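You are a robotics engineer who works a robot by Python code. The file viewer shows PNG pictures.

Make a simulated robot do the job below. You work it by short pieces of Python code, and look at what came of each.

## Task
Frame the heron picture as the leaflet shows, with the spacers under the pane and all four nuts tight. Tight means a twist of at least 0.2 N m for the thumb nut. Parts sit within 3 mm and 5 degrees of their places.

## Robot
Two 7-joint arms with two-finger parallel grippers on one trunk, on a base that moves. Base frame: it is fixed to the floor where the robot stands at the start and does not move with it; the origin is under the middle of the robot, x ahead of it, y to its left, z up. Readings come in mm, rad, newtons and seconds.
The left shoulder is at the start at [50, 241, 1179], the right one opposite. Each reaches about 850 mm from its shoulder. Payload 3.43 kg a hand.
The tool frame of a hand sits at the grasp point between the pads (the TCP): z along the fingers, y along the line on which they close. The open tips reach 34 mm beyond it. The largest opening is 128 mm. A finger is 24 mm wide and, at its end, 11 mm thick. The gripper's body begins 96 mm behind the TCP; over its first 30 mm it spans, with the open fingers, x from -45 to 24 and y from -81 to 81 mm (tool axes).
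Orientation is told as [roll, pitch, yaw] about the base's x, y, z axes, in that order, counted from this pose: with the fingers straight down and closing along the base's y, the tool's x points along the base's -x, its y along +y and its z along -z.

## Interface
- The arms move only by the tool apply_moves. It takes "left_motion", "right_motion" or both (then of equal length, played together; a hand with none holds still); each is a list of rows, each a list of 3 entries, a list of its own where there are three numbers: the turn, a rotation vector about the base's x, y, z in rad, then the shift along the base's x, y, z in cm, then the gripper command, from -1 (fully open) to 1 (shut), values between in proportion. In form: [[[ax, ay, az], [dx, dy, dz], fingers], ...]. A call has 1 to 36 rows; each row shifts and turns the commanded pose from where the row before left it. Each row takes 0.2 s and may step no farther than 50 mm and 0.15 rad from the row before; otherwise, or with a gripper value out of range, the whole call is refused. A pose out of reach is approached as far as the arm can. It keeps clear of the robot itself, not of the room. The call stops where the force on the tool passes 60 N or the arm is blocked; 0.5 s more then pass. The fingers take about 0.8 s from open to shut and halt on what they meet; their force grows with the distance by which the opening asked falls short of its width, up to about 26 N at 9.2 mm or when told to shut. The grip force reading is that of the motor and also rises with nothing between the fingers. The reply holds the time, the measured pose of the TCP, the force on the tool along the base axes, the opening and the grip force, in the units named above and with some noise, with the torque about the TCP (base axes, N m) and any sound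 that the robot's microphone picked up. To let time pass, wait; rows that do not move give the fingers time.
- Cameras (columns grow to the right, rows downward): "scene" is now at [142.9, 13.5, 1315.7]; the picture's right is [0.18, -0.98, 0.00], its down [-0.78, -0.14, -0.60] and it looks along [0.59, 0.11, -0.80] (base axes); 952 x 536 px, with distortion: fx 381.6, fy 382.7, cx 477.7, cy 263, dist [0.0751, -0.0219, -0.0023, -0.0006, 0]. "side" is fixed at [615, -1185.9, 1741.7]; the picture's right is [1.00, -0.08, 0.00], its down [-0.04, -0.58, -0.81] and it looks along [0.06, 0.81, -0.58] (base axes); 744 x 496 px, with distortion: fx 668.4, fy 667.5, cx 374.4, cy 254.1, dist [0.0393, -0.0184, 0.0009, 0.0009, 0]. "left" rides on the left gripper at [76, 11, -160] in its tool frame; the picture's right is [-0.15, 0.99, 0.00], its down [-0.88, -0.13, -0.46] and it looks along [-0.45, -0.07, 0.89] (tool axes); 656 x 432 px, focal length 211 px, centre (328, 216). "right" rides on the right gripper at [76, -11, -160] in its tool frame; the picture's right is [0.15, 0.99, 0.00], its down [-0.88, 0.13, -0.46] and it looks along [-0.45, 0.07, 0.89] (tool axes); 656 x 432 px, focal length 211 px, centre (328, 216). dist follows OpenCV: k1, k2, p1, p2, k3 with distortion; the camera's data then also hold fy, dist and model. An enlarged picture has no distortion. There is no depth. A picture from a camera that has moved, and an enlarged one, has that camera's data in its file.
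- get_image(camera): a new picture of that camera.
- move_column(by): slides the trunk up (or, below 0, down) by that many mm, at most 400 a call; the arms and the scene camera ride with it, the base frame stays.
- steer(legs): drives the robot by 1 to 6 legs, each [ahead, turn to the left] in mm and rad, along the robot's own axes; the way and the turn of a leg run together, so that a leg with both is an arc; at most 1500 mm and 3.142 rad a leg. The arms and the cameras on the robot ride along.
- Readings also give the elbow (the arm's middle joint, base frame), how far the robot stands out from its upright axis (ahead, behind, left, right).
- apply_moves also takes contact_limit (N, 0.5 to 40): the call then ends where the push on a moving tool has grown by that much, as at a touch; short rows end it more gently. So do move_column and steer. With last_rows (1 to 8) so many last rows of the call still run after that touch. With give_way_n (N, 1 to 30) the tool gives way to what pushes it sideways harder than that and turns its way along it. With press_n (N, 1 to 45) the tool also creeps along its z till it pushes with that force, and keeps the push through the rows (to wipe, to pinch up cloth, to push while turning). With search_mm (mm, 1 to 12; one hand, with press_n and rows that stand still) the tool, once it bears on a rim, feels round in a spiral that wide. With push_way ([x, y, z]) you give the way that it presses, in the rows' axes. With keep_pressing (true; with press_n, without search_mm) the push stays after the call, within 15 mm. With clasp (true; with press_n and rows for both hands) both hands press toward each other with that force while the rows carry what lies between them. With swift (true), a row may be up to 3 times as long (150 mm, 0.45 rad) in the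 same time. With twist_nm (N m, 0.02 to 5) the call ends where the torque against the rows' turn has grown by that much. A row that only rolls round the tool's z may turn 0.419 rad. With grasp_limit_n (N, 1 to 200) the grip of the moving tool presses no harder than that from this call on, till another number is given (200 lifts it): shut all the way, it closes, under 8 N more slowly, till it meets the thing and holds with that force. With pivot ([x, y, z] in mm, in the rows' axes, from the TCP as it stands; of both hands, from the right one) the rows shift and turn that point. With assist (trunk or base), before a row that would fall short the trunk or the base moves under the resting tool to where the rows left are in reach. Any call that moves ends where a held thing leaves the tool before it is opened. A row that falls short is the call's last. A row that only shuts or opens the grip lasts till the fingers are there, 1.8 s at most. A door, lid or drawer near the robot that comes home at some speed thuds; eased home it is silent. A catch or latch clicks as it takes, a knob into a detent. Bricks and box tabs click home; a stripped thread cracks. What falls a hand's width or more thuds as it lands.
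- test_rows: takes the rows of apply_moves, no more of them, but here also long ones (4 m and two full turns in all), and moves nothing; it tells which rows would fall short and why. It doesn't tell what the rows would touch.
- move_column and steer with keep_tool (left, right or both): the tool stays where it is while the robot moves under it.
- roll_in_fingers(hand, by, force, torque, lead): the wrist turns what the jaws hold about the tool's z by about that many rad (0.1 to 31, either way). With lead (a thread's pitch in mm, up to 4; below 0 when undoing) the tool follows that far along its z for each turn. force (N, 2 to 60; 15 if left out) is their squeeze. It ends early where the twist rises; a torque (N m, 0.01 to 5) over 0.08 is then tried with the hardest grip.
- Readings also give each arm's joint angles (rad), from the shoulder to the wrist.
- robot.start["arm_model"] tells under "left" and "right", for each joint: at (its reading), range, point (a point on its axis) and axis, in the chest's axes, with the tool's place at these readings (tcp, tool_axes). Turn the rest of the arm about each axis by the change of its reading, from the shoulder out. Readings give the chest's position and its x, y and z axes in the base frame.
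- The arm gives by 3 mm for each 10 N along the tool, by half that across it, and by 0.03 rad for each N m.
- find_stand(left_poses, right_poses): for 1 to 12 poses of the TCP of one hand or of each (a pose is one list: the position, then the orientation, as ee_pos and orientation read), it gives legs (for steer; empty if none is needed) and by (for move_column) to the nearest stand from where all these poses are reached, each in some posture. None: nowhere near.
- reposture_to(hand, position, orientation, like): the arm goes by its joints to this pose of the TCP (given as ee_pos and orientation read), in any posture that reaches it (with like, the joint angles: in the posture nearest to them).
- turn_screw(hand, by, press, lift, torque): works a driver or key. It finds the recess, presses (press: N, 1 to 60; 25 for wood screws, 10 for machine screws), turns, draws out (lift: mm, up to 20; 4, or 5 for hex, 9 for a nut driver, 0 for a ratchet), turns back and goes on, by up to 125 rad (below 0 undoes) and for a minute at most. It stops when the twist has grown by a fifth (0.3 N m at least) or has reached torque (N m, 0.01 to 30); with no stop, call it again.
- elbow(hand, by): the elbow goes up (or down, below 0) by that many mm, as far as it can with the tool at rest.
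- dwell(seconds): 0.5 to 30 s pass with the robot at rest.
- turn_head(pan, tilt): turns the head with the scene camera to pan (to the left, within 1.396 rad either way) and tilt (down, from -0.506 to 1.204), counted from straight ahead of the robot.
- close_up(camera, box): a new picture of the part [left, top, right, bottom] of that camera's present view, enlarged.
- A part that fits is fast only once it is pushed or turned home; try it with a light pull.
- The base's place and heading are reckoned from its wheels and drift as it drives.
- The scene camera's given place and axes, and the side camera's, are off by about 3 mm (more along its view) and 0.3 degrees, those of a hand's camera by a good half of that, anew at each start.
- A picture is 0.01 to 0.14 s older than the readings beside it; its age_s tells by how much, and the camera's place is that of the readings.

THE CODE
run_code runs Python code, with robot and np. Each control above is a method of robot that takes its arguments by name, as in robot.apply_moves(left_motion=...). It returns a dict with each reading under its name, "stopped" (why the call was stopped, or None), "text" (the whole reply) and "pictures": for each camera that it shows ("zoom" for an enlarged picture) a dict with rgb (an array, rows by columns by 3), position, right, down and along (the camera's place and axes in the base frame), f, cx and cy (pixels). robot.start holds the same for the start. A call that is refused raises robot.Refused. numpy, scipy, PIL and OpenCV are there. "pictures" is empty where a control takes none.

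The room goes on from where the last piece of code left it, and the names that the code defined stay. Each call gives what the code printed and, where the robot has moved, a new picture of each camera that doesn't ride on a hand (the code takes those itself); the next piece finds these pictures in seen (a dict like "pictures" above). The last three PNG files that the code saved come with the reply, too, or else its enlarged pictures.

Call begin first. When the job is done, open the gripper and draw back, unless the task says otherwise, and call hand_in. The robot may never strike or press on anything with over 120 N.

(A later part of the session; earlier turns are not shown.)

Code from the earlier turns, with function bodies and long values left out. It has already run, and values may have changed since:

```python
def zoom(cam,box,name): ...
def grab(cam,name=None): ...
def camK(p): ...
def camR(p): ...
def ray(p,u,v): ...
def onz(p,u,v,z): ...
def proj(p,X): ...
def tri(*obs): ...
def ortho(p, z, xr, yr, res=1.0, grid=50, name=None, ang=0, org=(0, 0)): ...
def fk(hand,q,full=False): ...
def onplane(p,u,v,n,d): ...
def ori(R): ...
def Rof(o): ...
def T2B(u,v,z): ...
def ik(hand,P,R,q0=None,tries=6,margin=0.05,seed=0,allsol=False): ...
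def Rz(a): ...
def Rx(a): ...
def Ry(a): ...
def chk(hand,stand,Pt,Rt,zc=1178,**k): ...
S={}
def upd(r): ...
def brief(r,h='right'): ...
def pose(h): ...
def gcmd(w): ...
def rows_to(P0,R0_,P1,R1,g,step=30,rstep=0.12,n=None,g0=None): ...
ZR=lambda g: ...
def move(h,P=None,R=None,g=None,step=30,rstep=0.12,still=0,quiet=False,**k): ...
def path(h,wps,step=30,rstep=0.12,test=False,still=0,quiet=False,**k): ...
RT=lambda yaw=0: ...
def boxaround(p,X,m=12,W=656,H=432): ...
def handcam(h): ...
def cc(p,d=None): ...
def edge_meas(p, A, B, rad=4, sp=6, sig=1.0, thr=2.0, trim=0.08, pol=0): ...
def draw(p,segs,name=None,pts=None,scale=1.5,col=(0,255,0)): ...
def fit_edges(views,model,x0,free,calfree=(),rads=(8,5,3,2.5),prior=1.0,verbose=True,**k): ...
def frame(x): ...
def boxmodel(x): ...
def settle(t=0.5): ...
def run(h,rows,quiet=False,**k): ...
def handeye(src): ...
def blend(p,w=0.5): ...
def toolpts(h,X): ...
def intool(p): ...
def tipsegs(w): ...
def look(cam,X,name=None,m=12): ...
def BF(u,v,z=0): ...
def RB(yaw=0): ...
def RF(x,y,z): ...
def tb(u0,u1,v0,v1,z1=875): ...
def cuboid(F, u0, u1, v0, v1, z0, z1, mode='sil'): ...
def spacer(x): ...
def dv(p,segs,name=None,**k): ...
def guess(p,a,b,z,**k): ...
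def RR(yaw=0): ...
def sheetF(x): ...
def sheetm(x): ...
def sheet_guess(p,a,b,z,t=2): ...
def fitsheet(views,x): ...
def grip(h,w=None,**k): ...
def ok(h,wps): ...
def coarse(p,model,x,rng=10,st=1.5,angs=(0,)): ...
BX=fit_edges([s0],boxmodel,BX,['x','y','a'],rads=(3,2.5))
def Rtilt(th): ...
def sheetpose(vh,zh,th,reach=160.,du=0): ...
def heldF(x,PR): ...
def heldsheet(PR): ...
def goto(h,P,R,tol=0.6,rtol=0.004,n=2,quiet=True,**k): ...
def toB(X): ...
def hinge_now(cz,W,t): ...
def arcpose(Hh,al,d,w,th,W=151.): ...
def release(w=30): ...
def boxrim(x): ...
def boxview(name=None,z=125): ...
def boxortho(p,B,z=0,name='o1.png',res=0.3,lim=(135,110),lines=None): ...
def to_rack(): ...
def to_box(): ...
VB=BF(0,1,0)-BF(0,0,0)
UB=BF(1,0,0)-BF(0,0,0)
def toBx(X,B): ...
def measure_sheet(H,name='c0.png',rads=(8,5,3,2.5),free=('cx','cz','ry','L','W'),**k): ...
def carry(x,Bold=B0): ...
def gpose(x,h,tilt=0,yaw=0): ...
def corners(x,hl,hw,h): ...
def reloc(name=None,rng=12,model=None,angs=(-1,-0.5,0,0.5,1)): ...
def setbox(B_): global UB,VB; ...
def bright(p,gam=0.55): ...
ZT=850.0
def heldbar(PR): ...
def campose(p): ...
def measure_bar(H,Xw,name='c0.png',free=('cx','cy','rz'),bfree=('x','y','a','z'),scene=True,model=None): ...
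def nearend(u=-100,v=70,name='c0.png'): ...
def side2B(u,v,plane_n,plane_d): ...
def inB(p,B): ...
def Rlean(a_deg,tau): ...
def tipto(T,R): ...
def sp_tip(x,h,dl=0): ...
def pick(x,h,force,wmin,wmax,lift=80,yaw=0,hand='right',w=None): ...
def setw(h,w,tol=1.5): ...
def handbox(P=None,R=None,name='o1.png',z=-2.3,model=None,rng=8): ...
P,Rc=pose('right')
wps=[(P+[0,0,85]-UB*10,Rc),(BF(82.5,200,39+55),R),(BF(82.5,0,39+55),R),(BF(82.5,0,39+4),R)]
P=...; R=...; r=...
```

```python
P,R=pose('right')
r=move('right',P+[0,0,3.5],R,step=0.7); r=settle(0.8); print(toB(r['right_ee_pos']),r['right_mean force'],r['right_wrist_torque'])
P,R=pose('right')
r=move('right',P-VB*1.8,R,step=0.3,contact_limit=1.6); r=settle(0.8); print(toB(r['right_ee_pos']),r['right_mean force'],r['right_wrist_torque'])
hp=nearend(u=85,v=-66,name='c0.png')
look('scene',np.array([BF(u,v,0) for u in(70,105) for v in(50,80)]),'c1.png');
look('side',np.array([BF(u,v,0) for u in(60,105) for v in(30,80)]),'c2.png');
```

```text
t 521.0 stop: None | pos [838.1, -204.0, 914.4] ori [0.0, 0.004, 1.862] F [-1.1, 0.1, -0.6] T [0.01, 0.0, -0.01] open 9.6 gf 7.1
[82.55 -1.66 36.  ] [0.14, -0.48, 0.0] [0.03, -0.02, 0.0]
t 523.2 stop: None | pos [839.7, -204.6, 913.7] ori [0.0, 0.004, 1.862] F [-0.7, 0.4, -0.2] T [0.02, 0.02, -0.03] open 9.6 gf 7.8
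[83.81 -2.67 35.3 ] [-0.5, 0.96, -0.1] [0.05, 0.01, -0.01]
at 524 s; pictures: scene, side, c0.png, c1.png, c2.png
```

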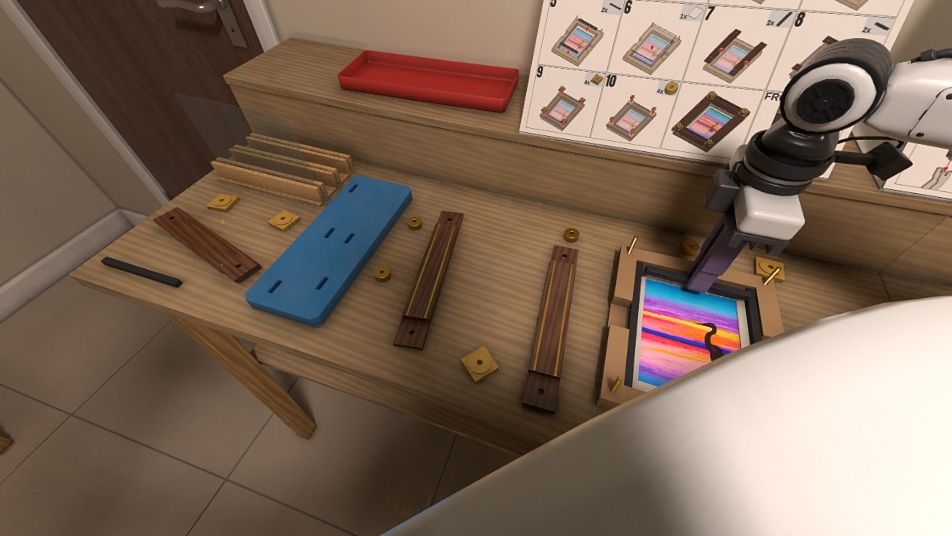

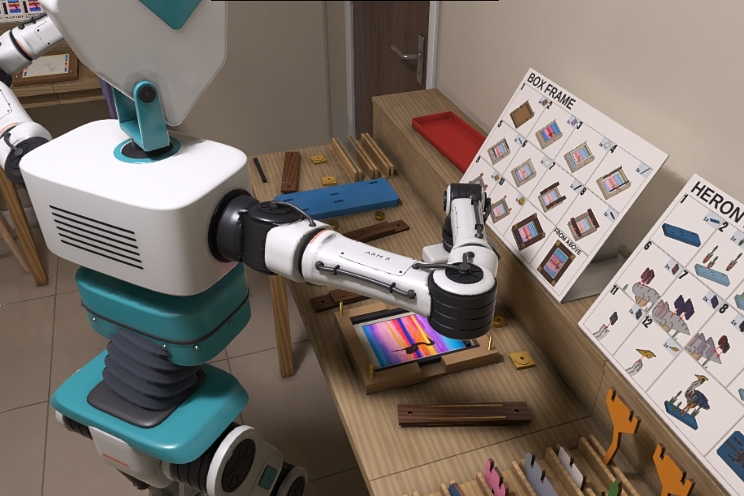

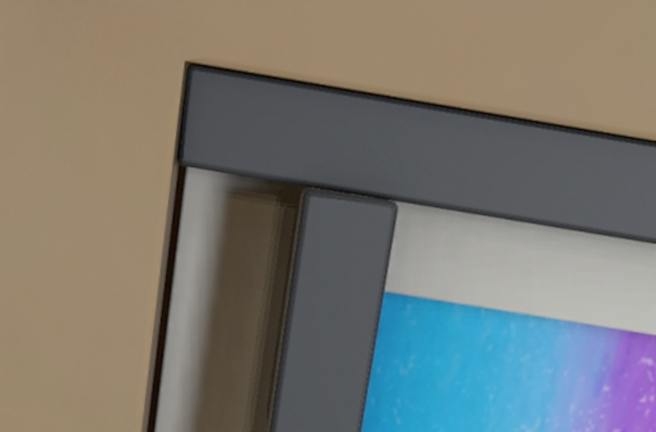

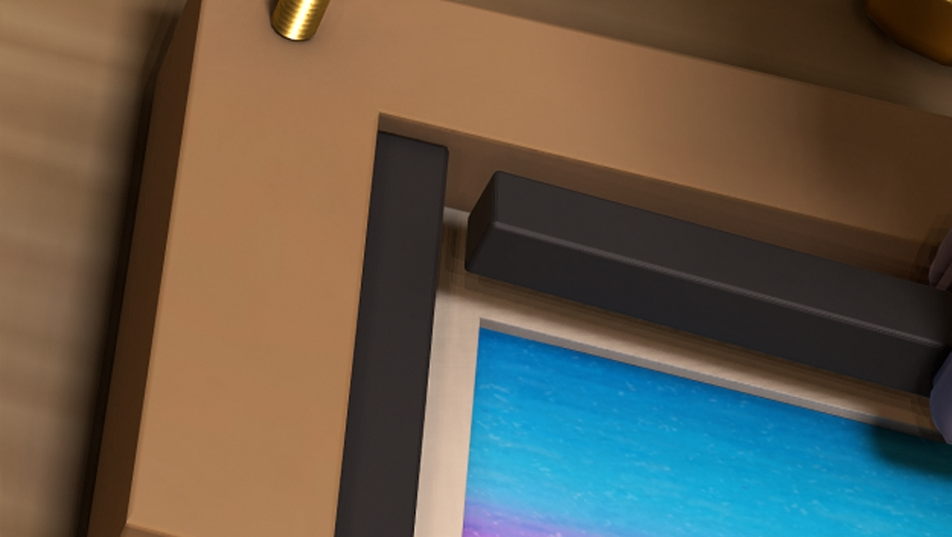

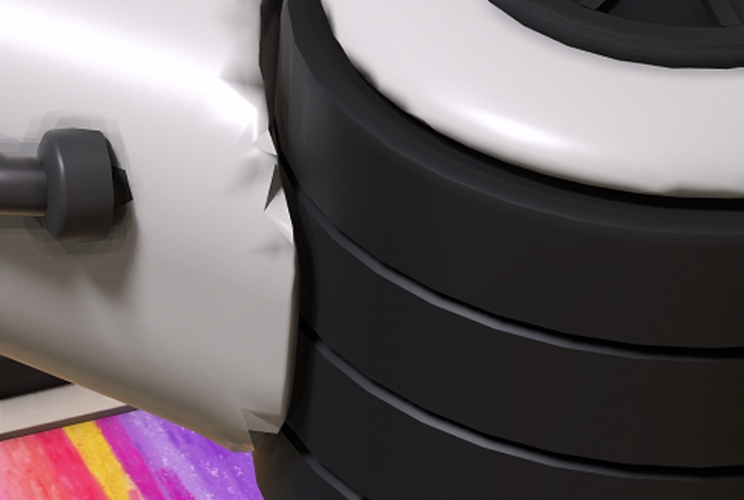

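```python
P,R=pose('right')
r=move('right',P+VB*0.5-UB*0.5+[0,0,-11],R,step=0.7,contact_limit=2.5); r=settle(0.8); print(toB(r['right_ee_pos']),r['right_mean force'],r['right_wrist_torque'])
hp=nearend(u=85,v=-66,name='c0.png')
look('scene',np.array([BF(u,v,0) for u in(60,110) for v in(-80,80)]),'c2.png');
```

```text
>> ["stopped in row 12 (right hand): the force on the tool changed by as much as was asked; the commanded pose now lies on the row's line, as far along as the tool got"]
t 526.9 stop: stopped in row 12 (right hand): the force on the tool changed by as much as was asked; the commanded pose now lies on the row's line, as far along as the tool got | pos [839.0, -204.9, 907.2] ori [0.0, 0.004, 1.862] F [-0.5, -0.1, -0.1] T [0.03, -0.01, 0.0] open 9.6 gf 7.6
[82.68 -2.95 29.1 ] [-0.16, 1.77, -0.16] [0.08, 0.02, 0.03]
at 528 s; pictures: scene, side, c0.png, c2.png
```

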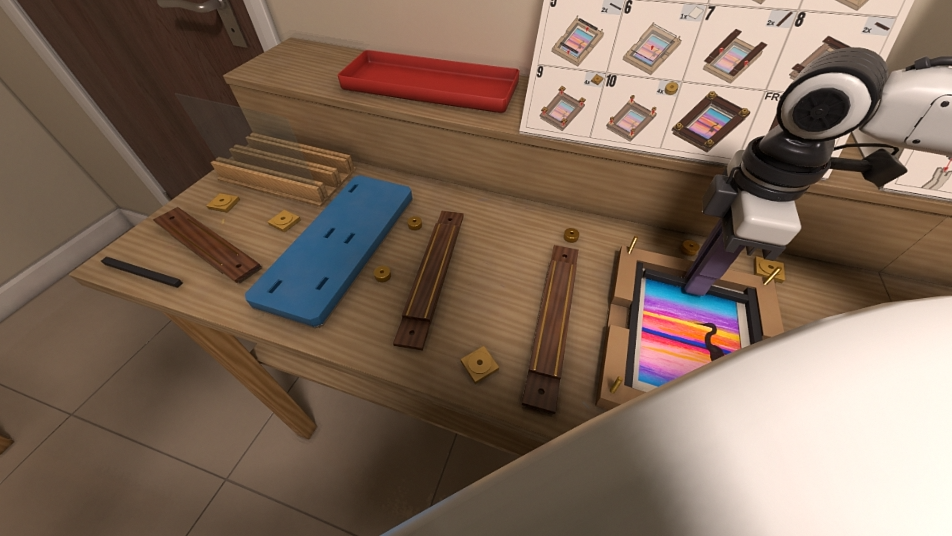

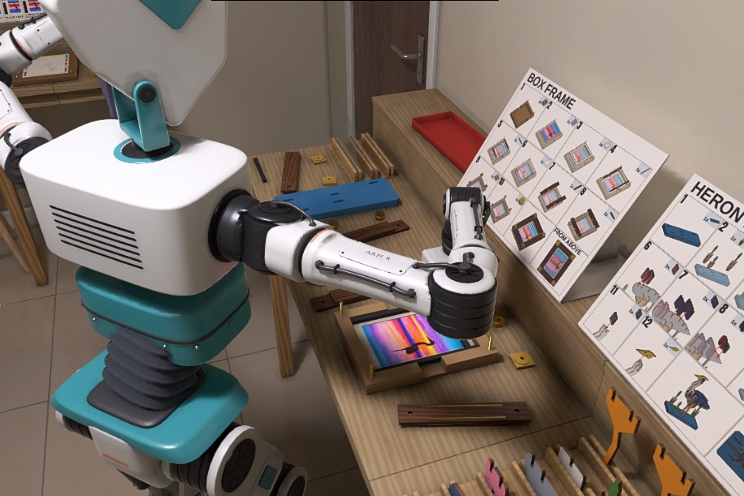

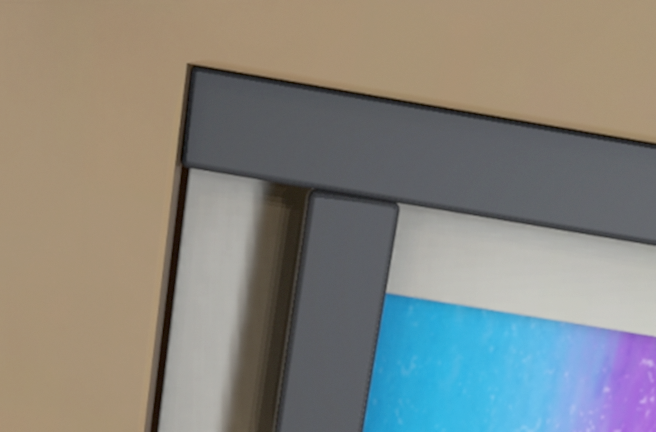

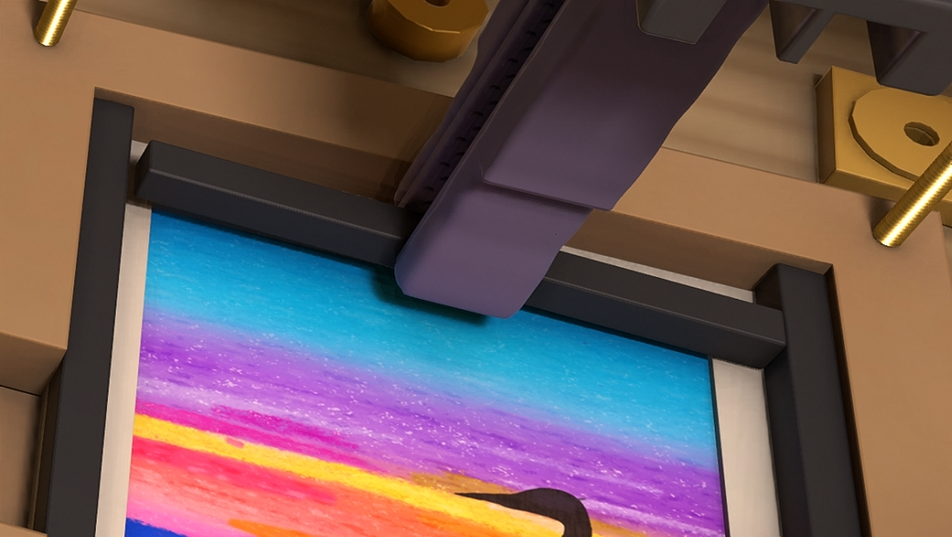

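```python
P,R=pose('right')
r=move('right',P+VB*1.2,R,step=0.4); r=settle(0.8); print(r['right_mean force'])
P,R=pose('right')
r=move('right',P+[0,0,-6],R,step=0.5,contact_limit=2.5); r=settle(0.8); print(toB(r['right_ee_pos']),r['right_mean force'],r['right_wrist_torque'])
setw('right',13.5,tol=1)
P,R=pose('right'); move('right',P+[0,0,25],R,step=3,quiet=True); settle()
hp=nearend(u=85,v=-66,name='c0.png')
look('scene',np.array([BF(u,v,0) for u in(60,110) for v in(-80,80)]),'c2.png');
```

```text
t 528.4 stop: None | pos [838.6, -205.0, 907.5] ori [0.0, 0.003, 1.859] F [-0.2, -0.6, -0.3] T [0.02, 0.0, -0.01] open 9.6 gf 8.1
[0.19, 0.23, -0.07]
  >> ["stopped in row 12 (right hand): the force on the tool changed by as much as was asked; the commanded pose now lies on the row's line, as far along as the tool got"]
t 532.0 stop: stopped in row 12 (right hand): the force on the tool changed by as much as was asked; the commanded pose now lies on the row's line, as far along as the tool got | pos [838.7, -203.8, 903.5] ori [-0.001, 0.007, 1.86] F [0.3, -0.2, 0.0] T [0.0, -0.03, 0.02] open 9.6 gf 7.5
[83.18 -1.64 25.1 ] [-0.1, -0.2, 0.37] [-0.05, 0.0, -0.01]
at 536 s; pictures: scene, side, c0.png, c2.png
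```

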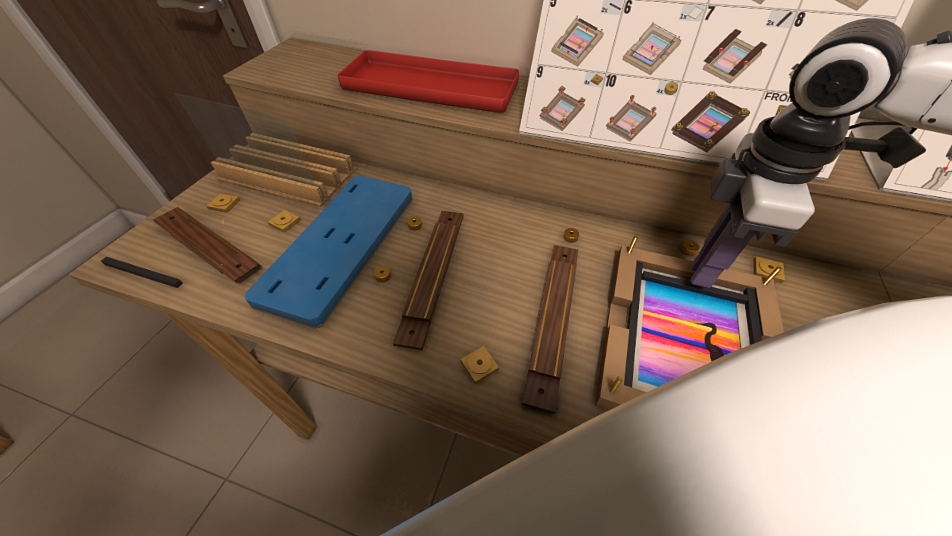

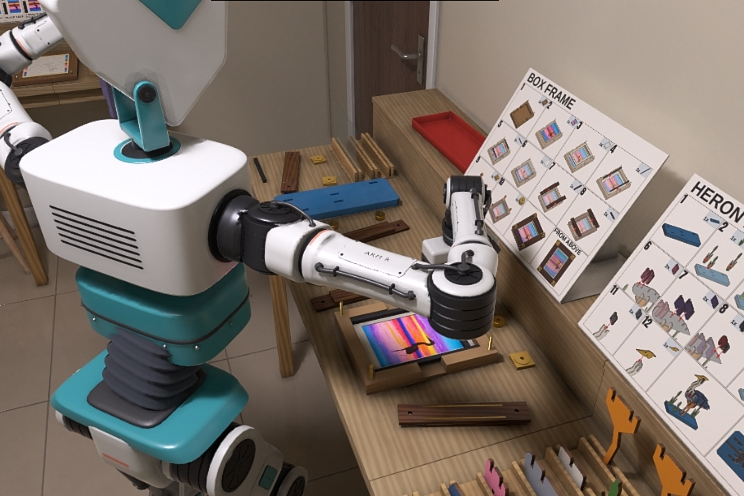

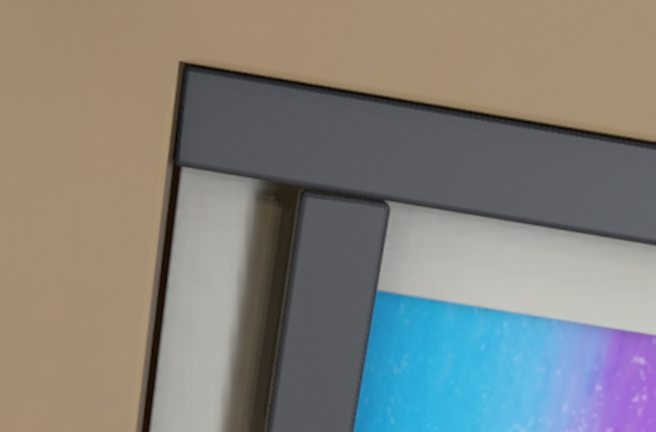

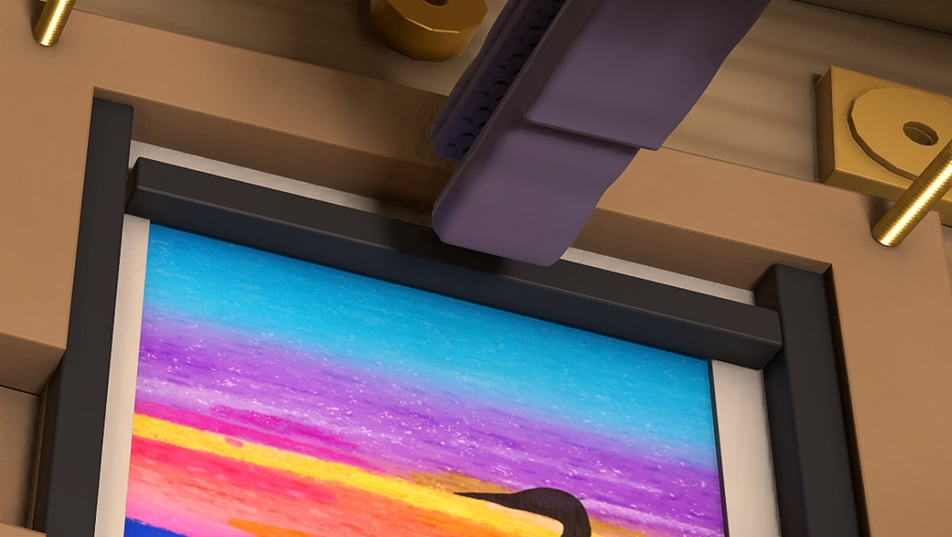

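```python
def pushhome(sign,yaw):
    R=RB(yaw)
    if not setw('right',4): return
    goto('right',BF(sign*58,0,34+15),R,n=0)
    r=goto('right',BF(sign*58,0,34-9),R,step=4,n=1,contact_limit=3,quiet=False)
    if r['stopped']: return
    r=move('right',BF(sign*76,0,34-9),R,step=1.2,contact_limit=2.5); settle()
    if not r['stopped']: r=move('right',BF(sign*82.5,0,34-9),R,step=0.5,contact_limit=2)
    r=settle(); print(toB(r['right_ee_pos']),r['right_mean force'])
    P,R=pose('right'); move('right',P-UB*4*sign,R,quiet=True); settle(); move('right',P-UB*5*sign+[0,0,50],R,step=6,quiet=True)
pushhome(1,np.pi/2)
move('right',BF(50,10,130),RB(0),quiet=True); setw('right',127)
Bh,hb=handbox(rng=0)
```

```text
t 541.3 stop: None | pos [814.2, -208.8, 904.8] ori [-0.002, -0.002, 1.868] F [-0.7, -0.8, 0.2] T [0.02, 0.01, 0.03] open 4.9 gf 0.2
t 544.6 stop: None | pos [829.2, -205.2, 903.8] ori [-0.001, -0.002, 1.868] F [-0.2, 0.3, -0.1] T [0.0, 0.02, 0.0] open 4.9 gf 0.1
  >> ["stopped in row 13 (right hand): the force on the tool changed by as much as was asked; the commanded pose now lies on the row's line, as far along as the tool got"]
t 548.1 stop: stopped in row 13 (right hand): the force on the tool changed by as much as was asked; the commanded pose now lies on the row's line, as far along as the tool got | pos [834.3, -202.4, 903.5] ori [0.003, -0.002, 1.865] F [-0.8, -1.3, 0.0] T [-0.01, 0.03, -0.08] open 4.7 gf 0.1
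[79.28  1.01 25.1 ] [-1.27, -0.5, -0.12]
{'x': np.float64(758.49), 'y': np.float64(-226.56), 'a': np.float64(16.84), 'z': np.float64(877.95)} n 316 med [0.19] {}
at 558 s; pictures: scene, side, o1.png
```

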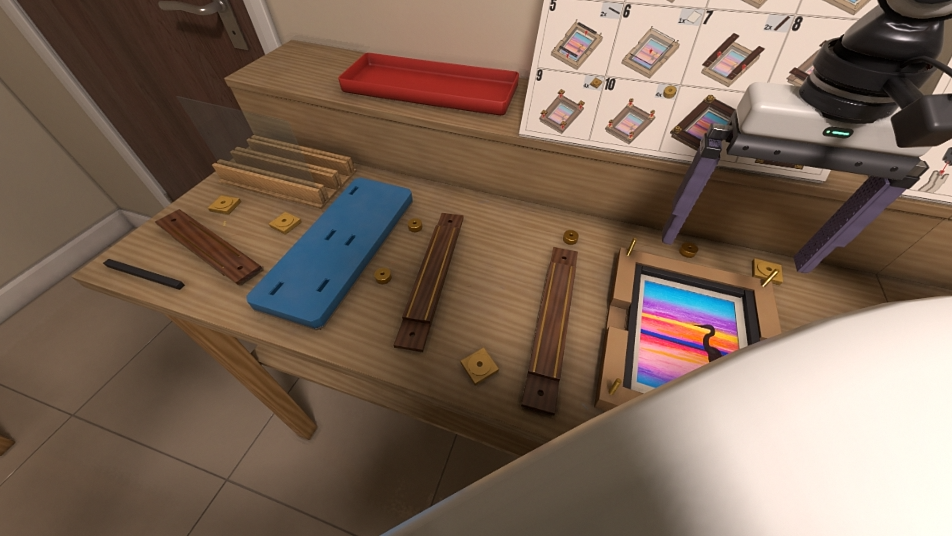

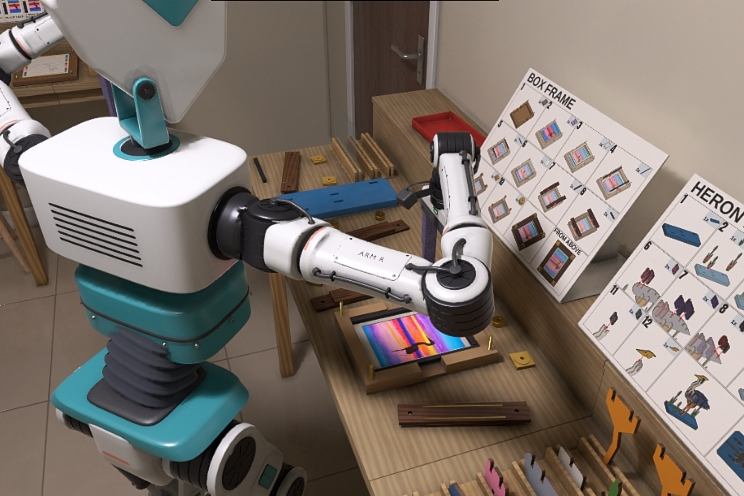

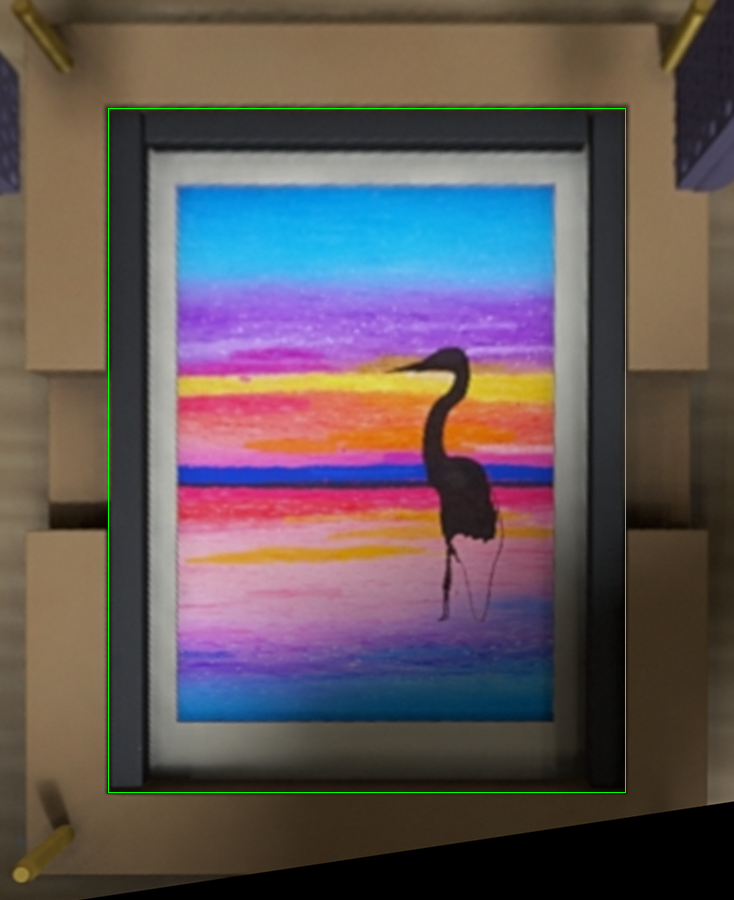

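```python
setbox(Bh)
def where():
    x,y,h=S['robot x, y, heading']; p=toB([x,y,0]); return p[0],p[1],h-np.radians(BX['a'])
LANE=-486
def drive_to(u,v,h):
    u0,v0,h0=where(); legs=[]
    d=(LANE-u0)/np.cos(h0) if abs(h0)<1.2 else 0
    if abs(d)>12: legs.append([d,0]); v0+=d*np.sin(h0); u0=LANE
    d2=(u-u0)/np.cos(h) if abs(h)<1.2 else 0
    if abs(d2)<12: d2=0
    dv_=v-d2*np.sin(h)-v0
    if abs(dv_)>25: legs+=[[0,np.pi/2-h0],[dv_,0],[0,h-np.pi/2]]
    else: legs+=[[0,h-h0]]
    if d2: legs.append([d2,0])
    legs=[[float(a),float(b)] for a,b in legs]; print('legs',np.array(legs).tolist())
    r=upd(robot.steer(legs=legs)); print(r['stopped'],np.array(where()),r['right_opening']); return r
print(where())
move('right',RF(420,-240,1130),RR(0),quiet=True); setw('right',36)
drive_to(LANE,554,0.98)
upd(robot.turn_head(pan=-0.35,tilt=0.95)); settle()
```

```text
(np.float64(-452.5935858155551), np.float64(105.99659700239921), np.float64(0.7771429371908608))
legs [[-46.85857691921821, 0.0], [0.0, 0.7936533896040358], [480.8627657764437, 0.0], [0.0, -0.5907963267948966]]
None [-486.34  553.45    0.97] 36.3
at 571 s; pictures: scene, side
```

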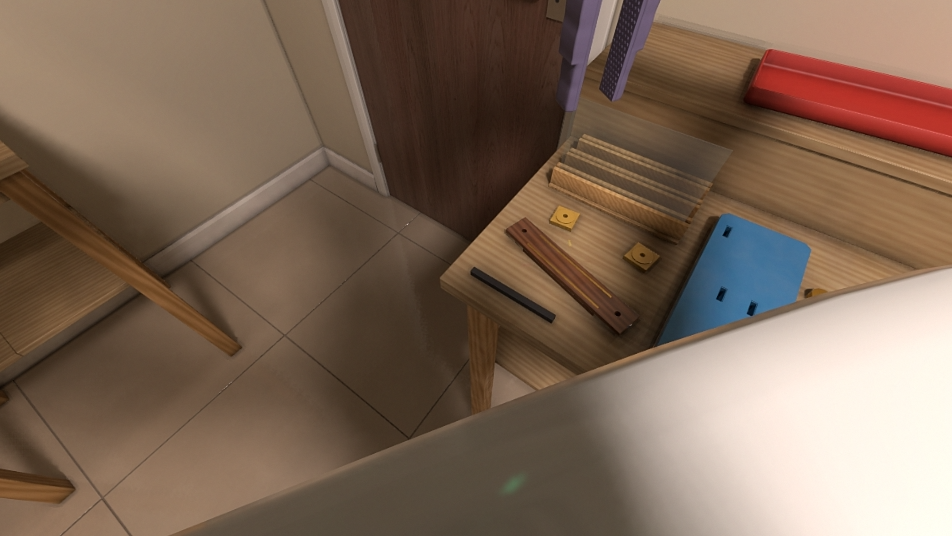

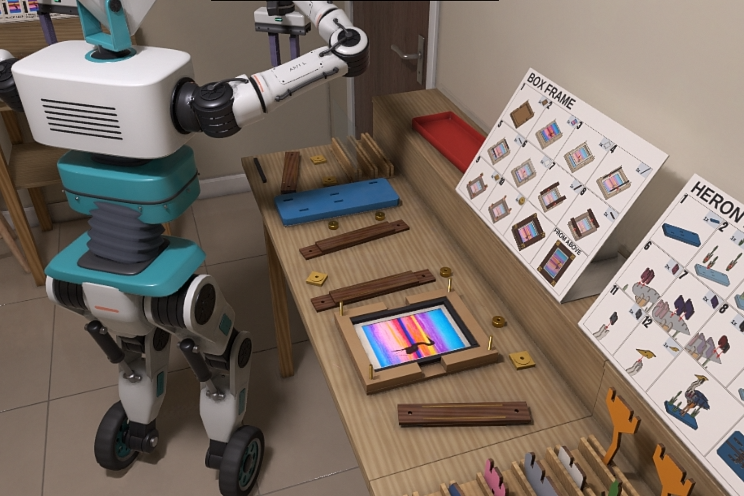

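```python
p0=grab('scene'); p0['cam']='scene'
s4=guess(p0,(554,317),(473,270),ZT+10,w=10,h=10); s4['L']=132.5; print(s4)
s1=look('scene',corners(s4,90,40,10)); s4=coarse(s1,spacer,s4,rng=5,st=1,angs=(-2,-1,0,1,2)); s4=fit_edges([s1],spacer,s4,['x','y','a'],rads=(5,3,2.5),sp=3)
P,R=gpose(s4,55)
if ok('right',[(P,R),(gpose(s4,1)[0],R)]):
    goto('right',P,R,n=0,step=20); print(S['right_joint angles'])
    hp=bright(look('right',corners(s4,80,30,10)),0.6)
    s4h=fit_edges([hp],spacer,s4,['x','y','a'],rads=(8,4,2.5),sp=3,thr=1.0); dv(hp,spacer(s4h),'c0.png')
    if np.hypot(s4h['x']-s4['x'],s4h['y']-s4['y'])<4 and pick(s4h,2.5,12,6,12,lift=120):
        move('right',RF(420,-240,1130),RR(0),step=20,rstep=0.08)
```

```text
{'x': np.float64(401.44868908356017), 'y': np.float64(466.7435624833528), 'z': 850.0, 'a': 108.10761573189349, 'L': 132.5, 'w': 10, 'h': 10}
{'x': np.float64(401.25), 'y': np.float64(467.66), 'a': np.float64(107.31)} n 145 med [0.2] {}
[1.642, 0.787, -1.651, 2.122, 1.597, -1.517, 0.726]
{'x': np.float64(400.19), 'y': np.float64(467.67), 'a': np.float64(107.3)} n 105 med [0.18] {}
tip h 2.6000000000000227
grip 9.1 15.4 [-0.12, -0.15, -0.12]
lifted 9.1 [0.26, 0.04, -0.3]
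t 588.6 stop: None | pos [489.6, 487.3, 1130.0] ori [0.0, 0.0, 1.266] F [0.5, 0.6, -0.9] T [0.02, -0.01, 0.0] open 9.1 gf 15.1
at 589 s; pictures: scene, side, c0.png
```

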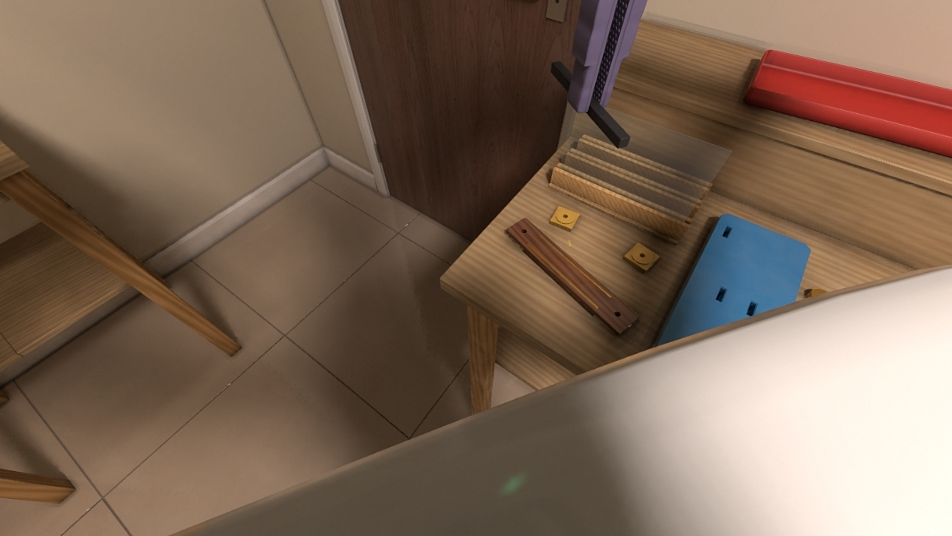

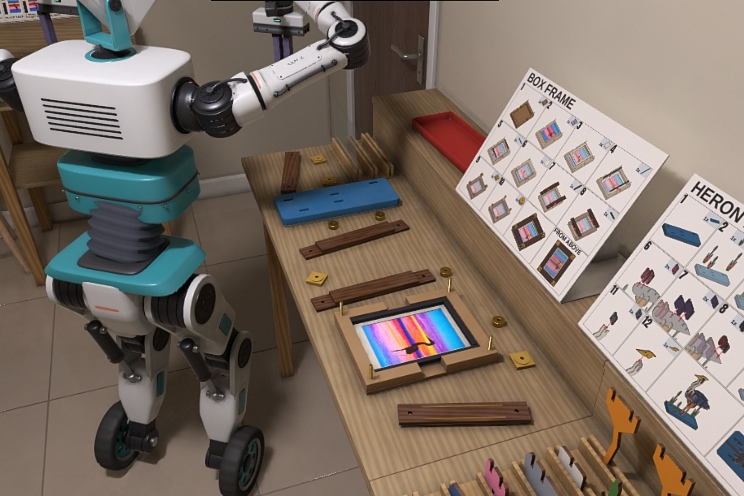

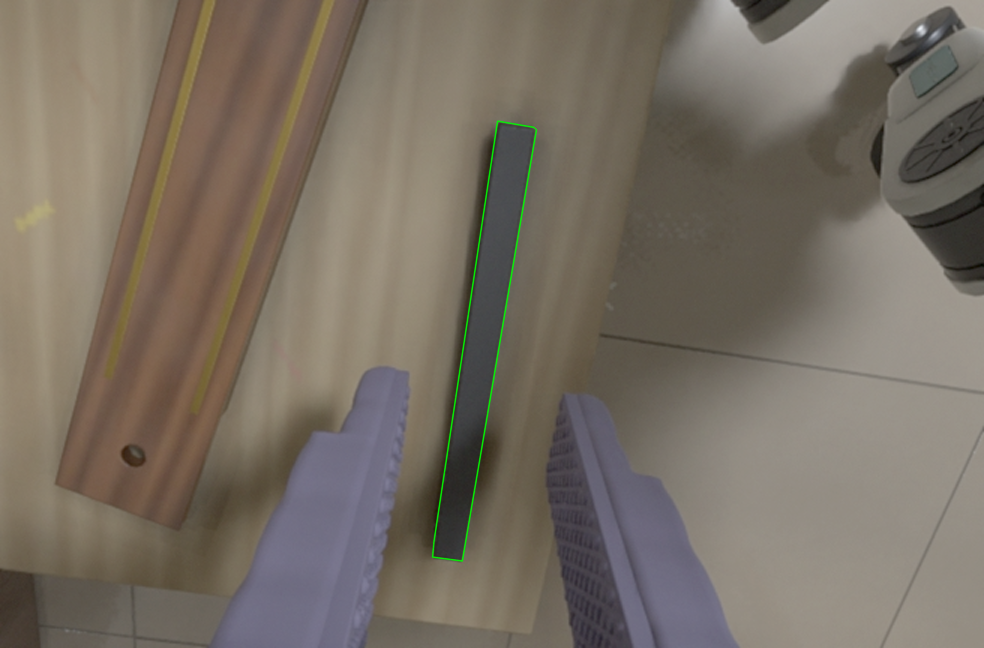

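```python
drive_to(-445,110,0.0)
upd(robot.turn_head(pan=-0.2,tilt=1.0)); settle()
setbox(reloc('c2.png',rng=14,angs=(-1.5,-1,-0.5,0,0.5,1,1.5)))
R=RB(np.pi/2)
wps=[(BF(-82.5,0,36.5+60),R),(BF(-82.5,0,36.5+3),R)]
if ok('right',wps+[(BF(-82.5,0,23),R),(BF(-55,0,25),R)]):
    r=path('right',wps[:1],step=15,rstep=0.08); goto('right',*wps[1],step=6,n=1,quiet=False)
    HB=dict(cx=0,cy=0.6,cz=31.5,rx=0,ry=0,rz=-0.4,L=132.5)
    XW=np.array([BF(u,v,0) for u in(-20,-128) for v in(70,-103)])
    HB,Bh,e=measure_bar(HB,XW,free=('cy','rz'))
    hp=nearend(u=-85,v=-66,name='c1.png')
```

```text
legs [[0.0, 0.6016533896040358], [-443.5465147308346, 0.0], [0.0, -1.5707963267948966], [41.30769475040097, 0.0]]
None [-437.42  108.51   -0.01] 9.1
{'x': np.float64(767.71), 'y': np.float64(-224.37), 'a': np.float64(16.91)} n 364 med [0.18] {}
t 603.8 stop: None | pos [687.6, -247.8, 973.2] ori [-0.001, -0.004, 1.866] F [0.0, -0.1, -0.3] T [0.07, -0.04, 0.01] open 9.1 gf 15.8
t 607.8 stop: None | pos [688.4, -248.6, 917.7] ori [0.001, 0.006, 1.865] F [-0.3, -0.3, -0.7] T [0.01, 0.02, 0.0] open 9.1 gf 15.8
{'cy': np.float64(0.33), 'rz': np.float64(-0.33)} n 55 med [0.09] {}
{'x': np.float64(766.57), 'y': np.float64(-225.29), 'a': np.float64(16.81), 'z': np.float64(877.72)} n 219 med [0.26] {}
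hand: ends [array([-81.72,  66.85,   3.5 ]), array([-80.82, -65.65,   4.36])] mid [-81.27   0.6    3.93]
at 608 s; pictures: scene, side, c2.png, c0.png, c1.png
```

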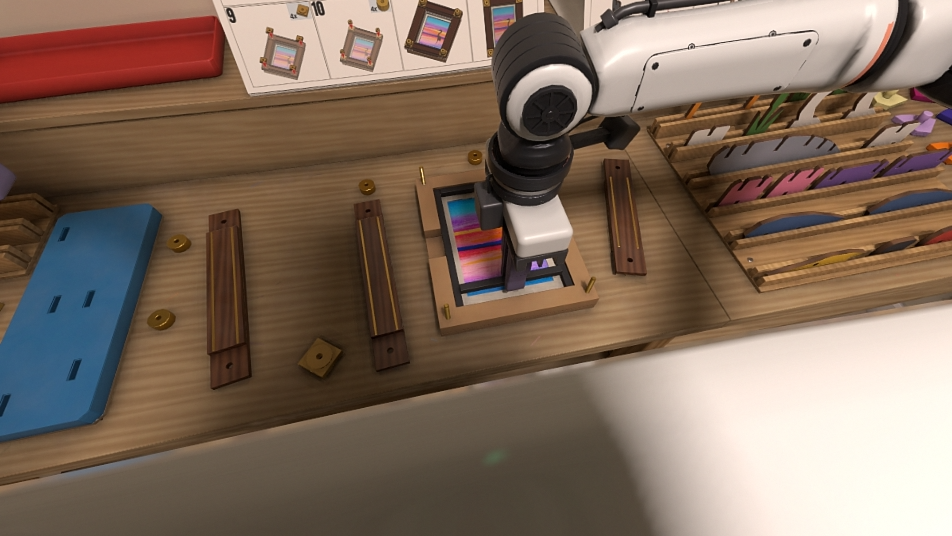

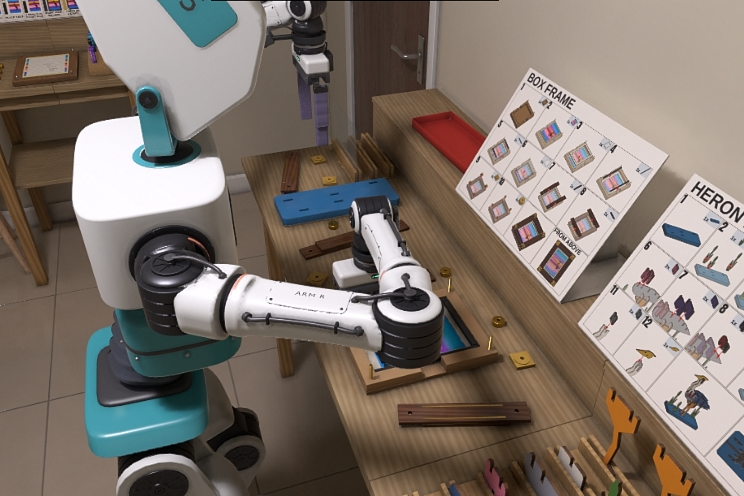

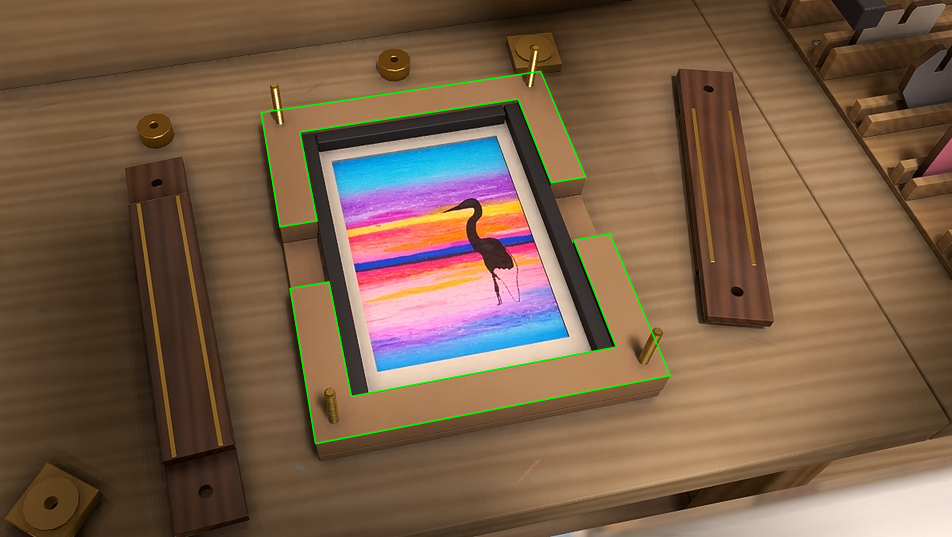

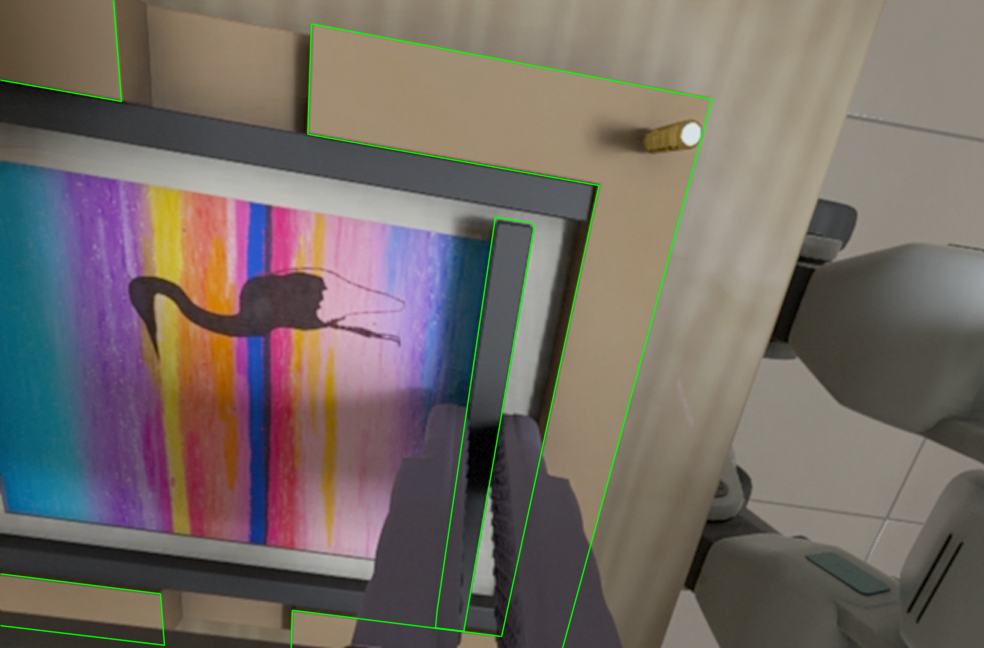

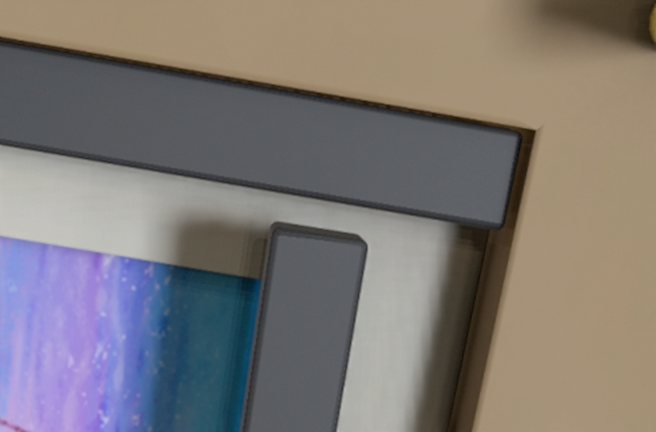

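```python
P,R=pose('right')
r=move('right',P-VB*1.7-UB*1.2+[0,0,-4.5],Rz(np.radians(-0.39))@R,step=1); settle()
hp=nearend(u=-85,v=-66,name='c0.png')
look('scene',np.array([BF(u,v,0) for u in(-70,-105) for v in(50,80)]),'c1.png');
```

```text
t 609.1 stop: None | pos [690.1, -248.6, 914.9] ori [0.001, 0.008, 1.859] F [0.7, 0.1, 0.8] T [-0.02, -0.04, 0.0] open 9.1 gf 15.8
at 610 s; pictures: scene, side, c0.png, c1.png
```

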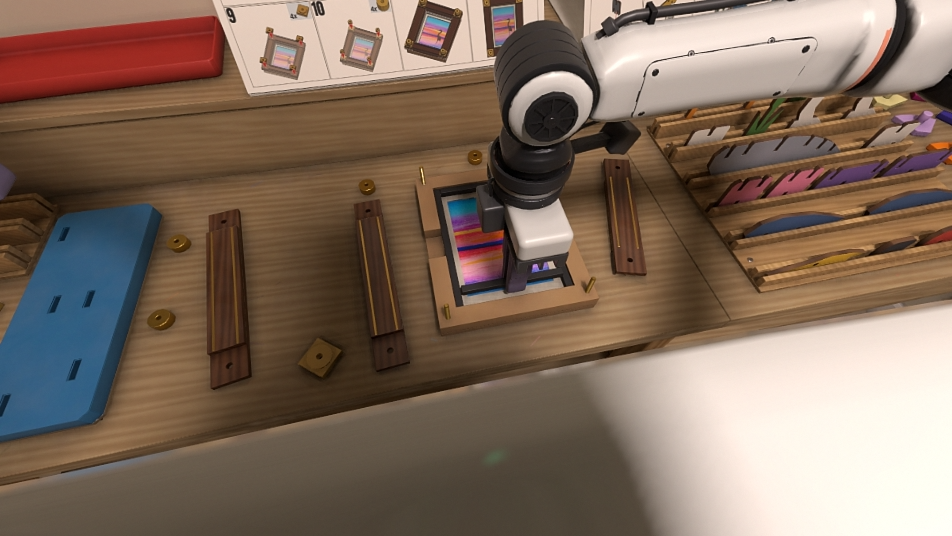

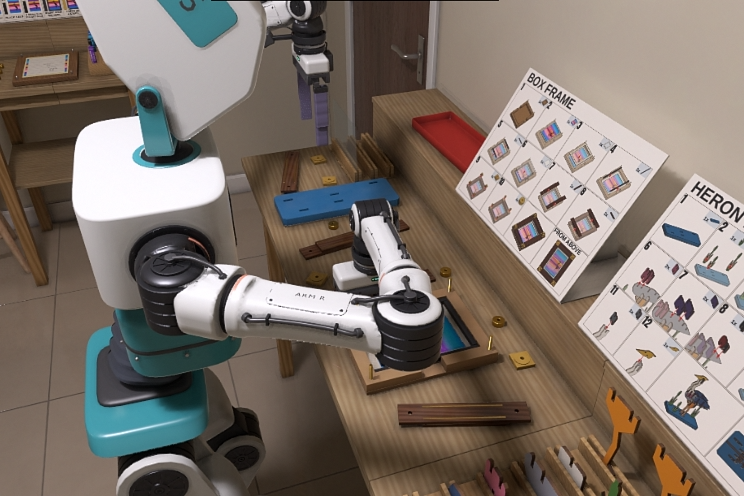

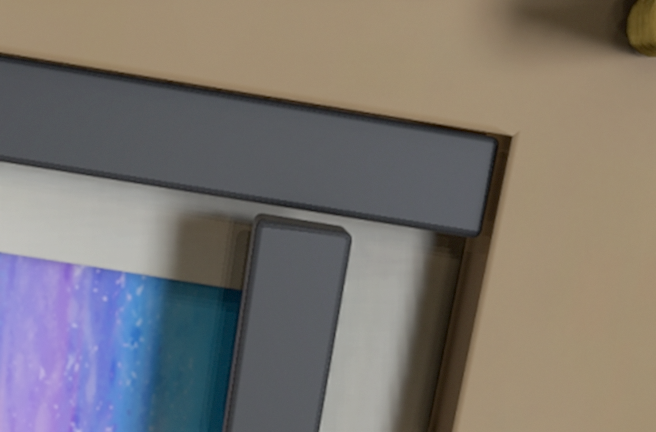

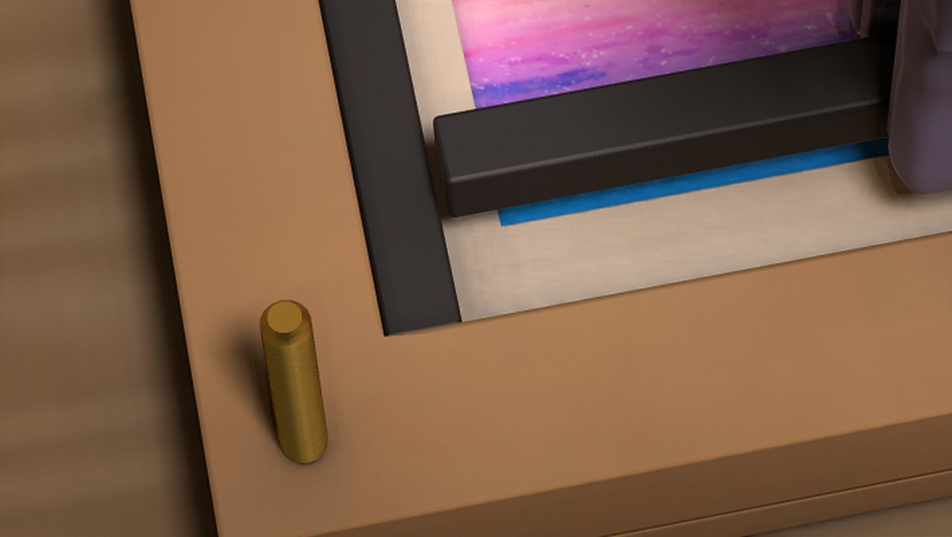

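```python
P,R=pose('right')
r=move('right',P+VB*0.2-UB*1.5+[0,0,-7],R,step=0.7,contact_limit=1.8); r=settle(0.8); print(toB(r['right_ee_pos']),r['right_mean force'],r['right_wrist_torque'])
if not r['stopped'] and np.linalg.norm(r['right_mean force'])<0.9:
    P,R=pose('right')
    r=move('right',P+[0,0,-9],R,step=0.6,contact_limit=2.5); r=settle(0.8); print(toB(r['right_ee_pos']),r['right_mean force'],r['right_wrist_torque'])
hp=nearend(u=-85,v=-66,name='c0.png')
look('scene',np.array([BF(u,v,0) for u in(-70,-105) for v in(-80,80)]),'c1.png');
```

```text
t 612.1 stop: None | pos [687.5, -248.9, 907.6] ori [0.001, 0.008, 1.859] F [-0.8, 0.1, 0.5] T [0.02, 0.0, -0.02] open 9.1 gf 14.5
[-83.88  -0.14  29.2 ] [0.05, 0.02, -0.02] [0.0, 0.0, 0.01]
  >> ["stopped in row 10 (right hand): the force on the tool changed by as much as was asked; the commanded pose now lies on the row's line, as far along as the tool got"]
t 615.5 stop: stopped in row 10 (right hand): the force on the tool changed by as much as was asked; the commanded pose now lies on the row's line, as far along as the tool got | pos [687.4, -249.9, 903.4] ori [0.001, 0.005, 1.857] F [0.8, 0.4, 0.1] T [0.03, 0.03, -0.01] open 9.1 gf 15.5
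[-84.17  -1.1   25.  ] [0.08, 0.01, -0.12] [0.06, 0.01, 0.02]
at 616 s; pictures: scene, side, c0.png, c1.png
```

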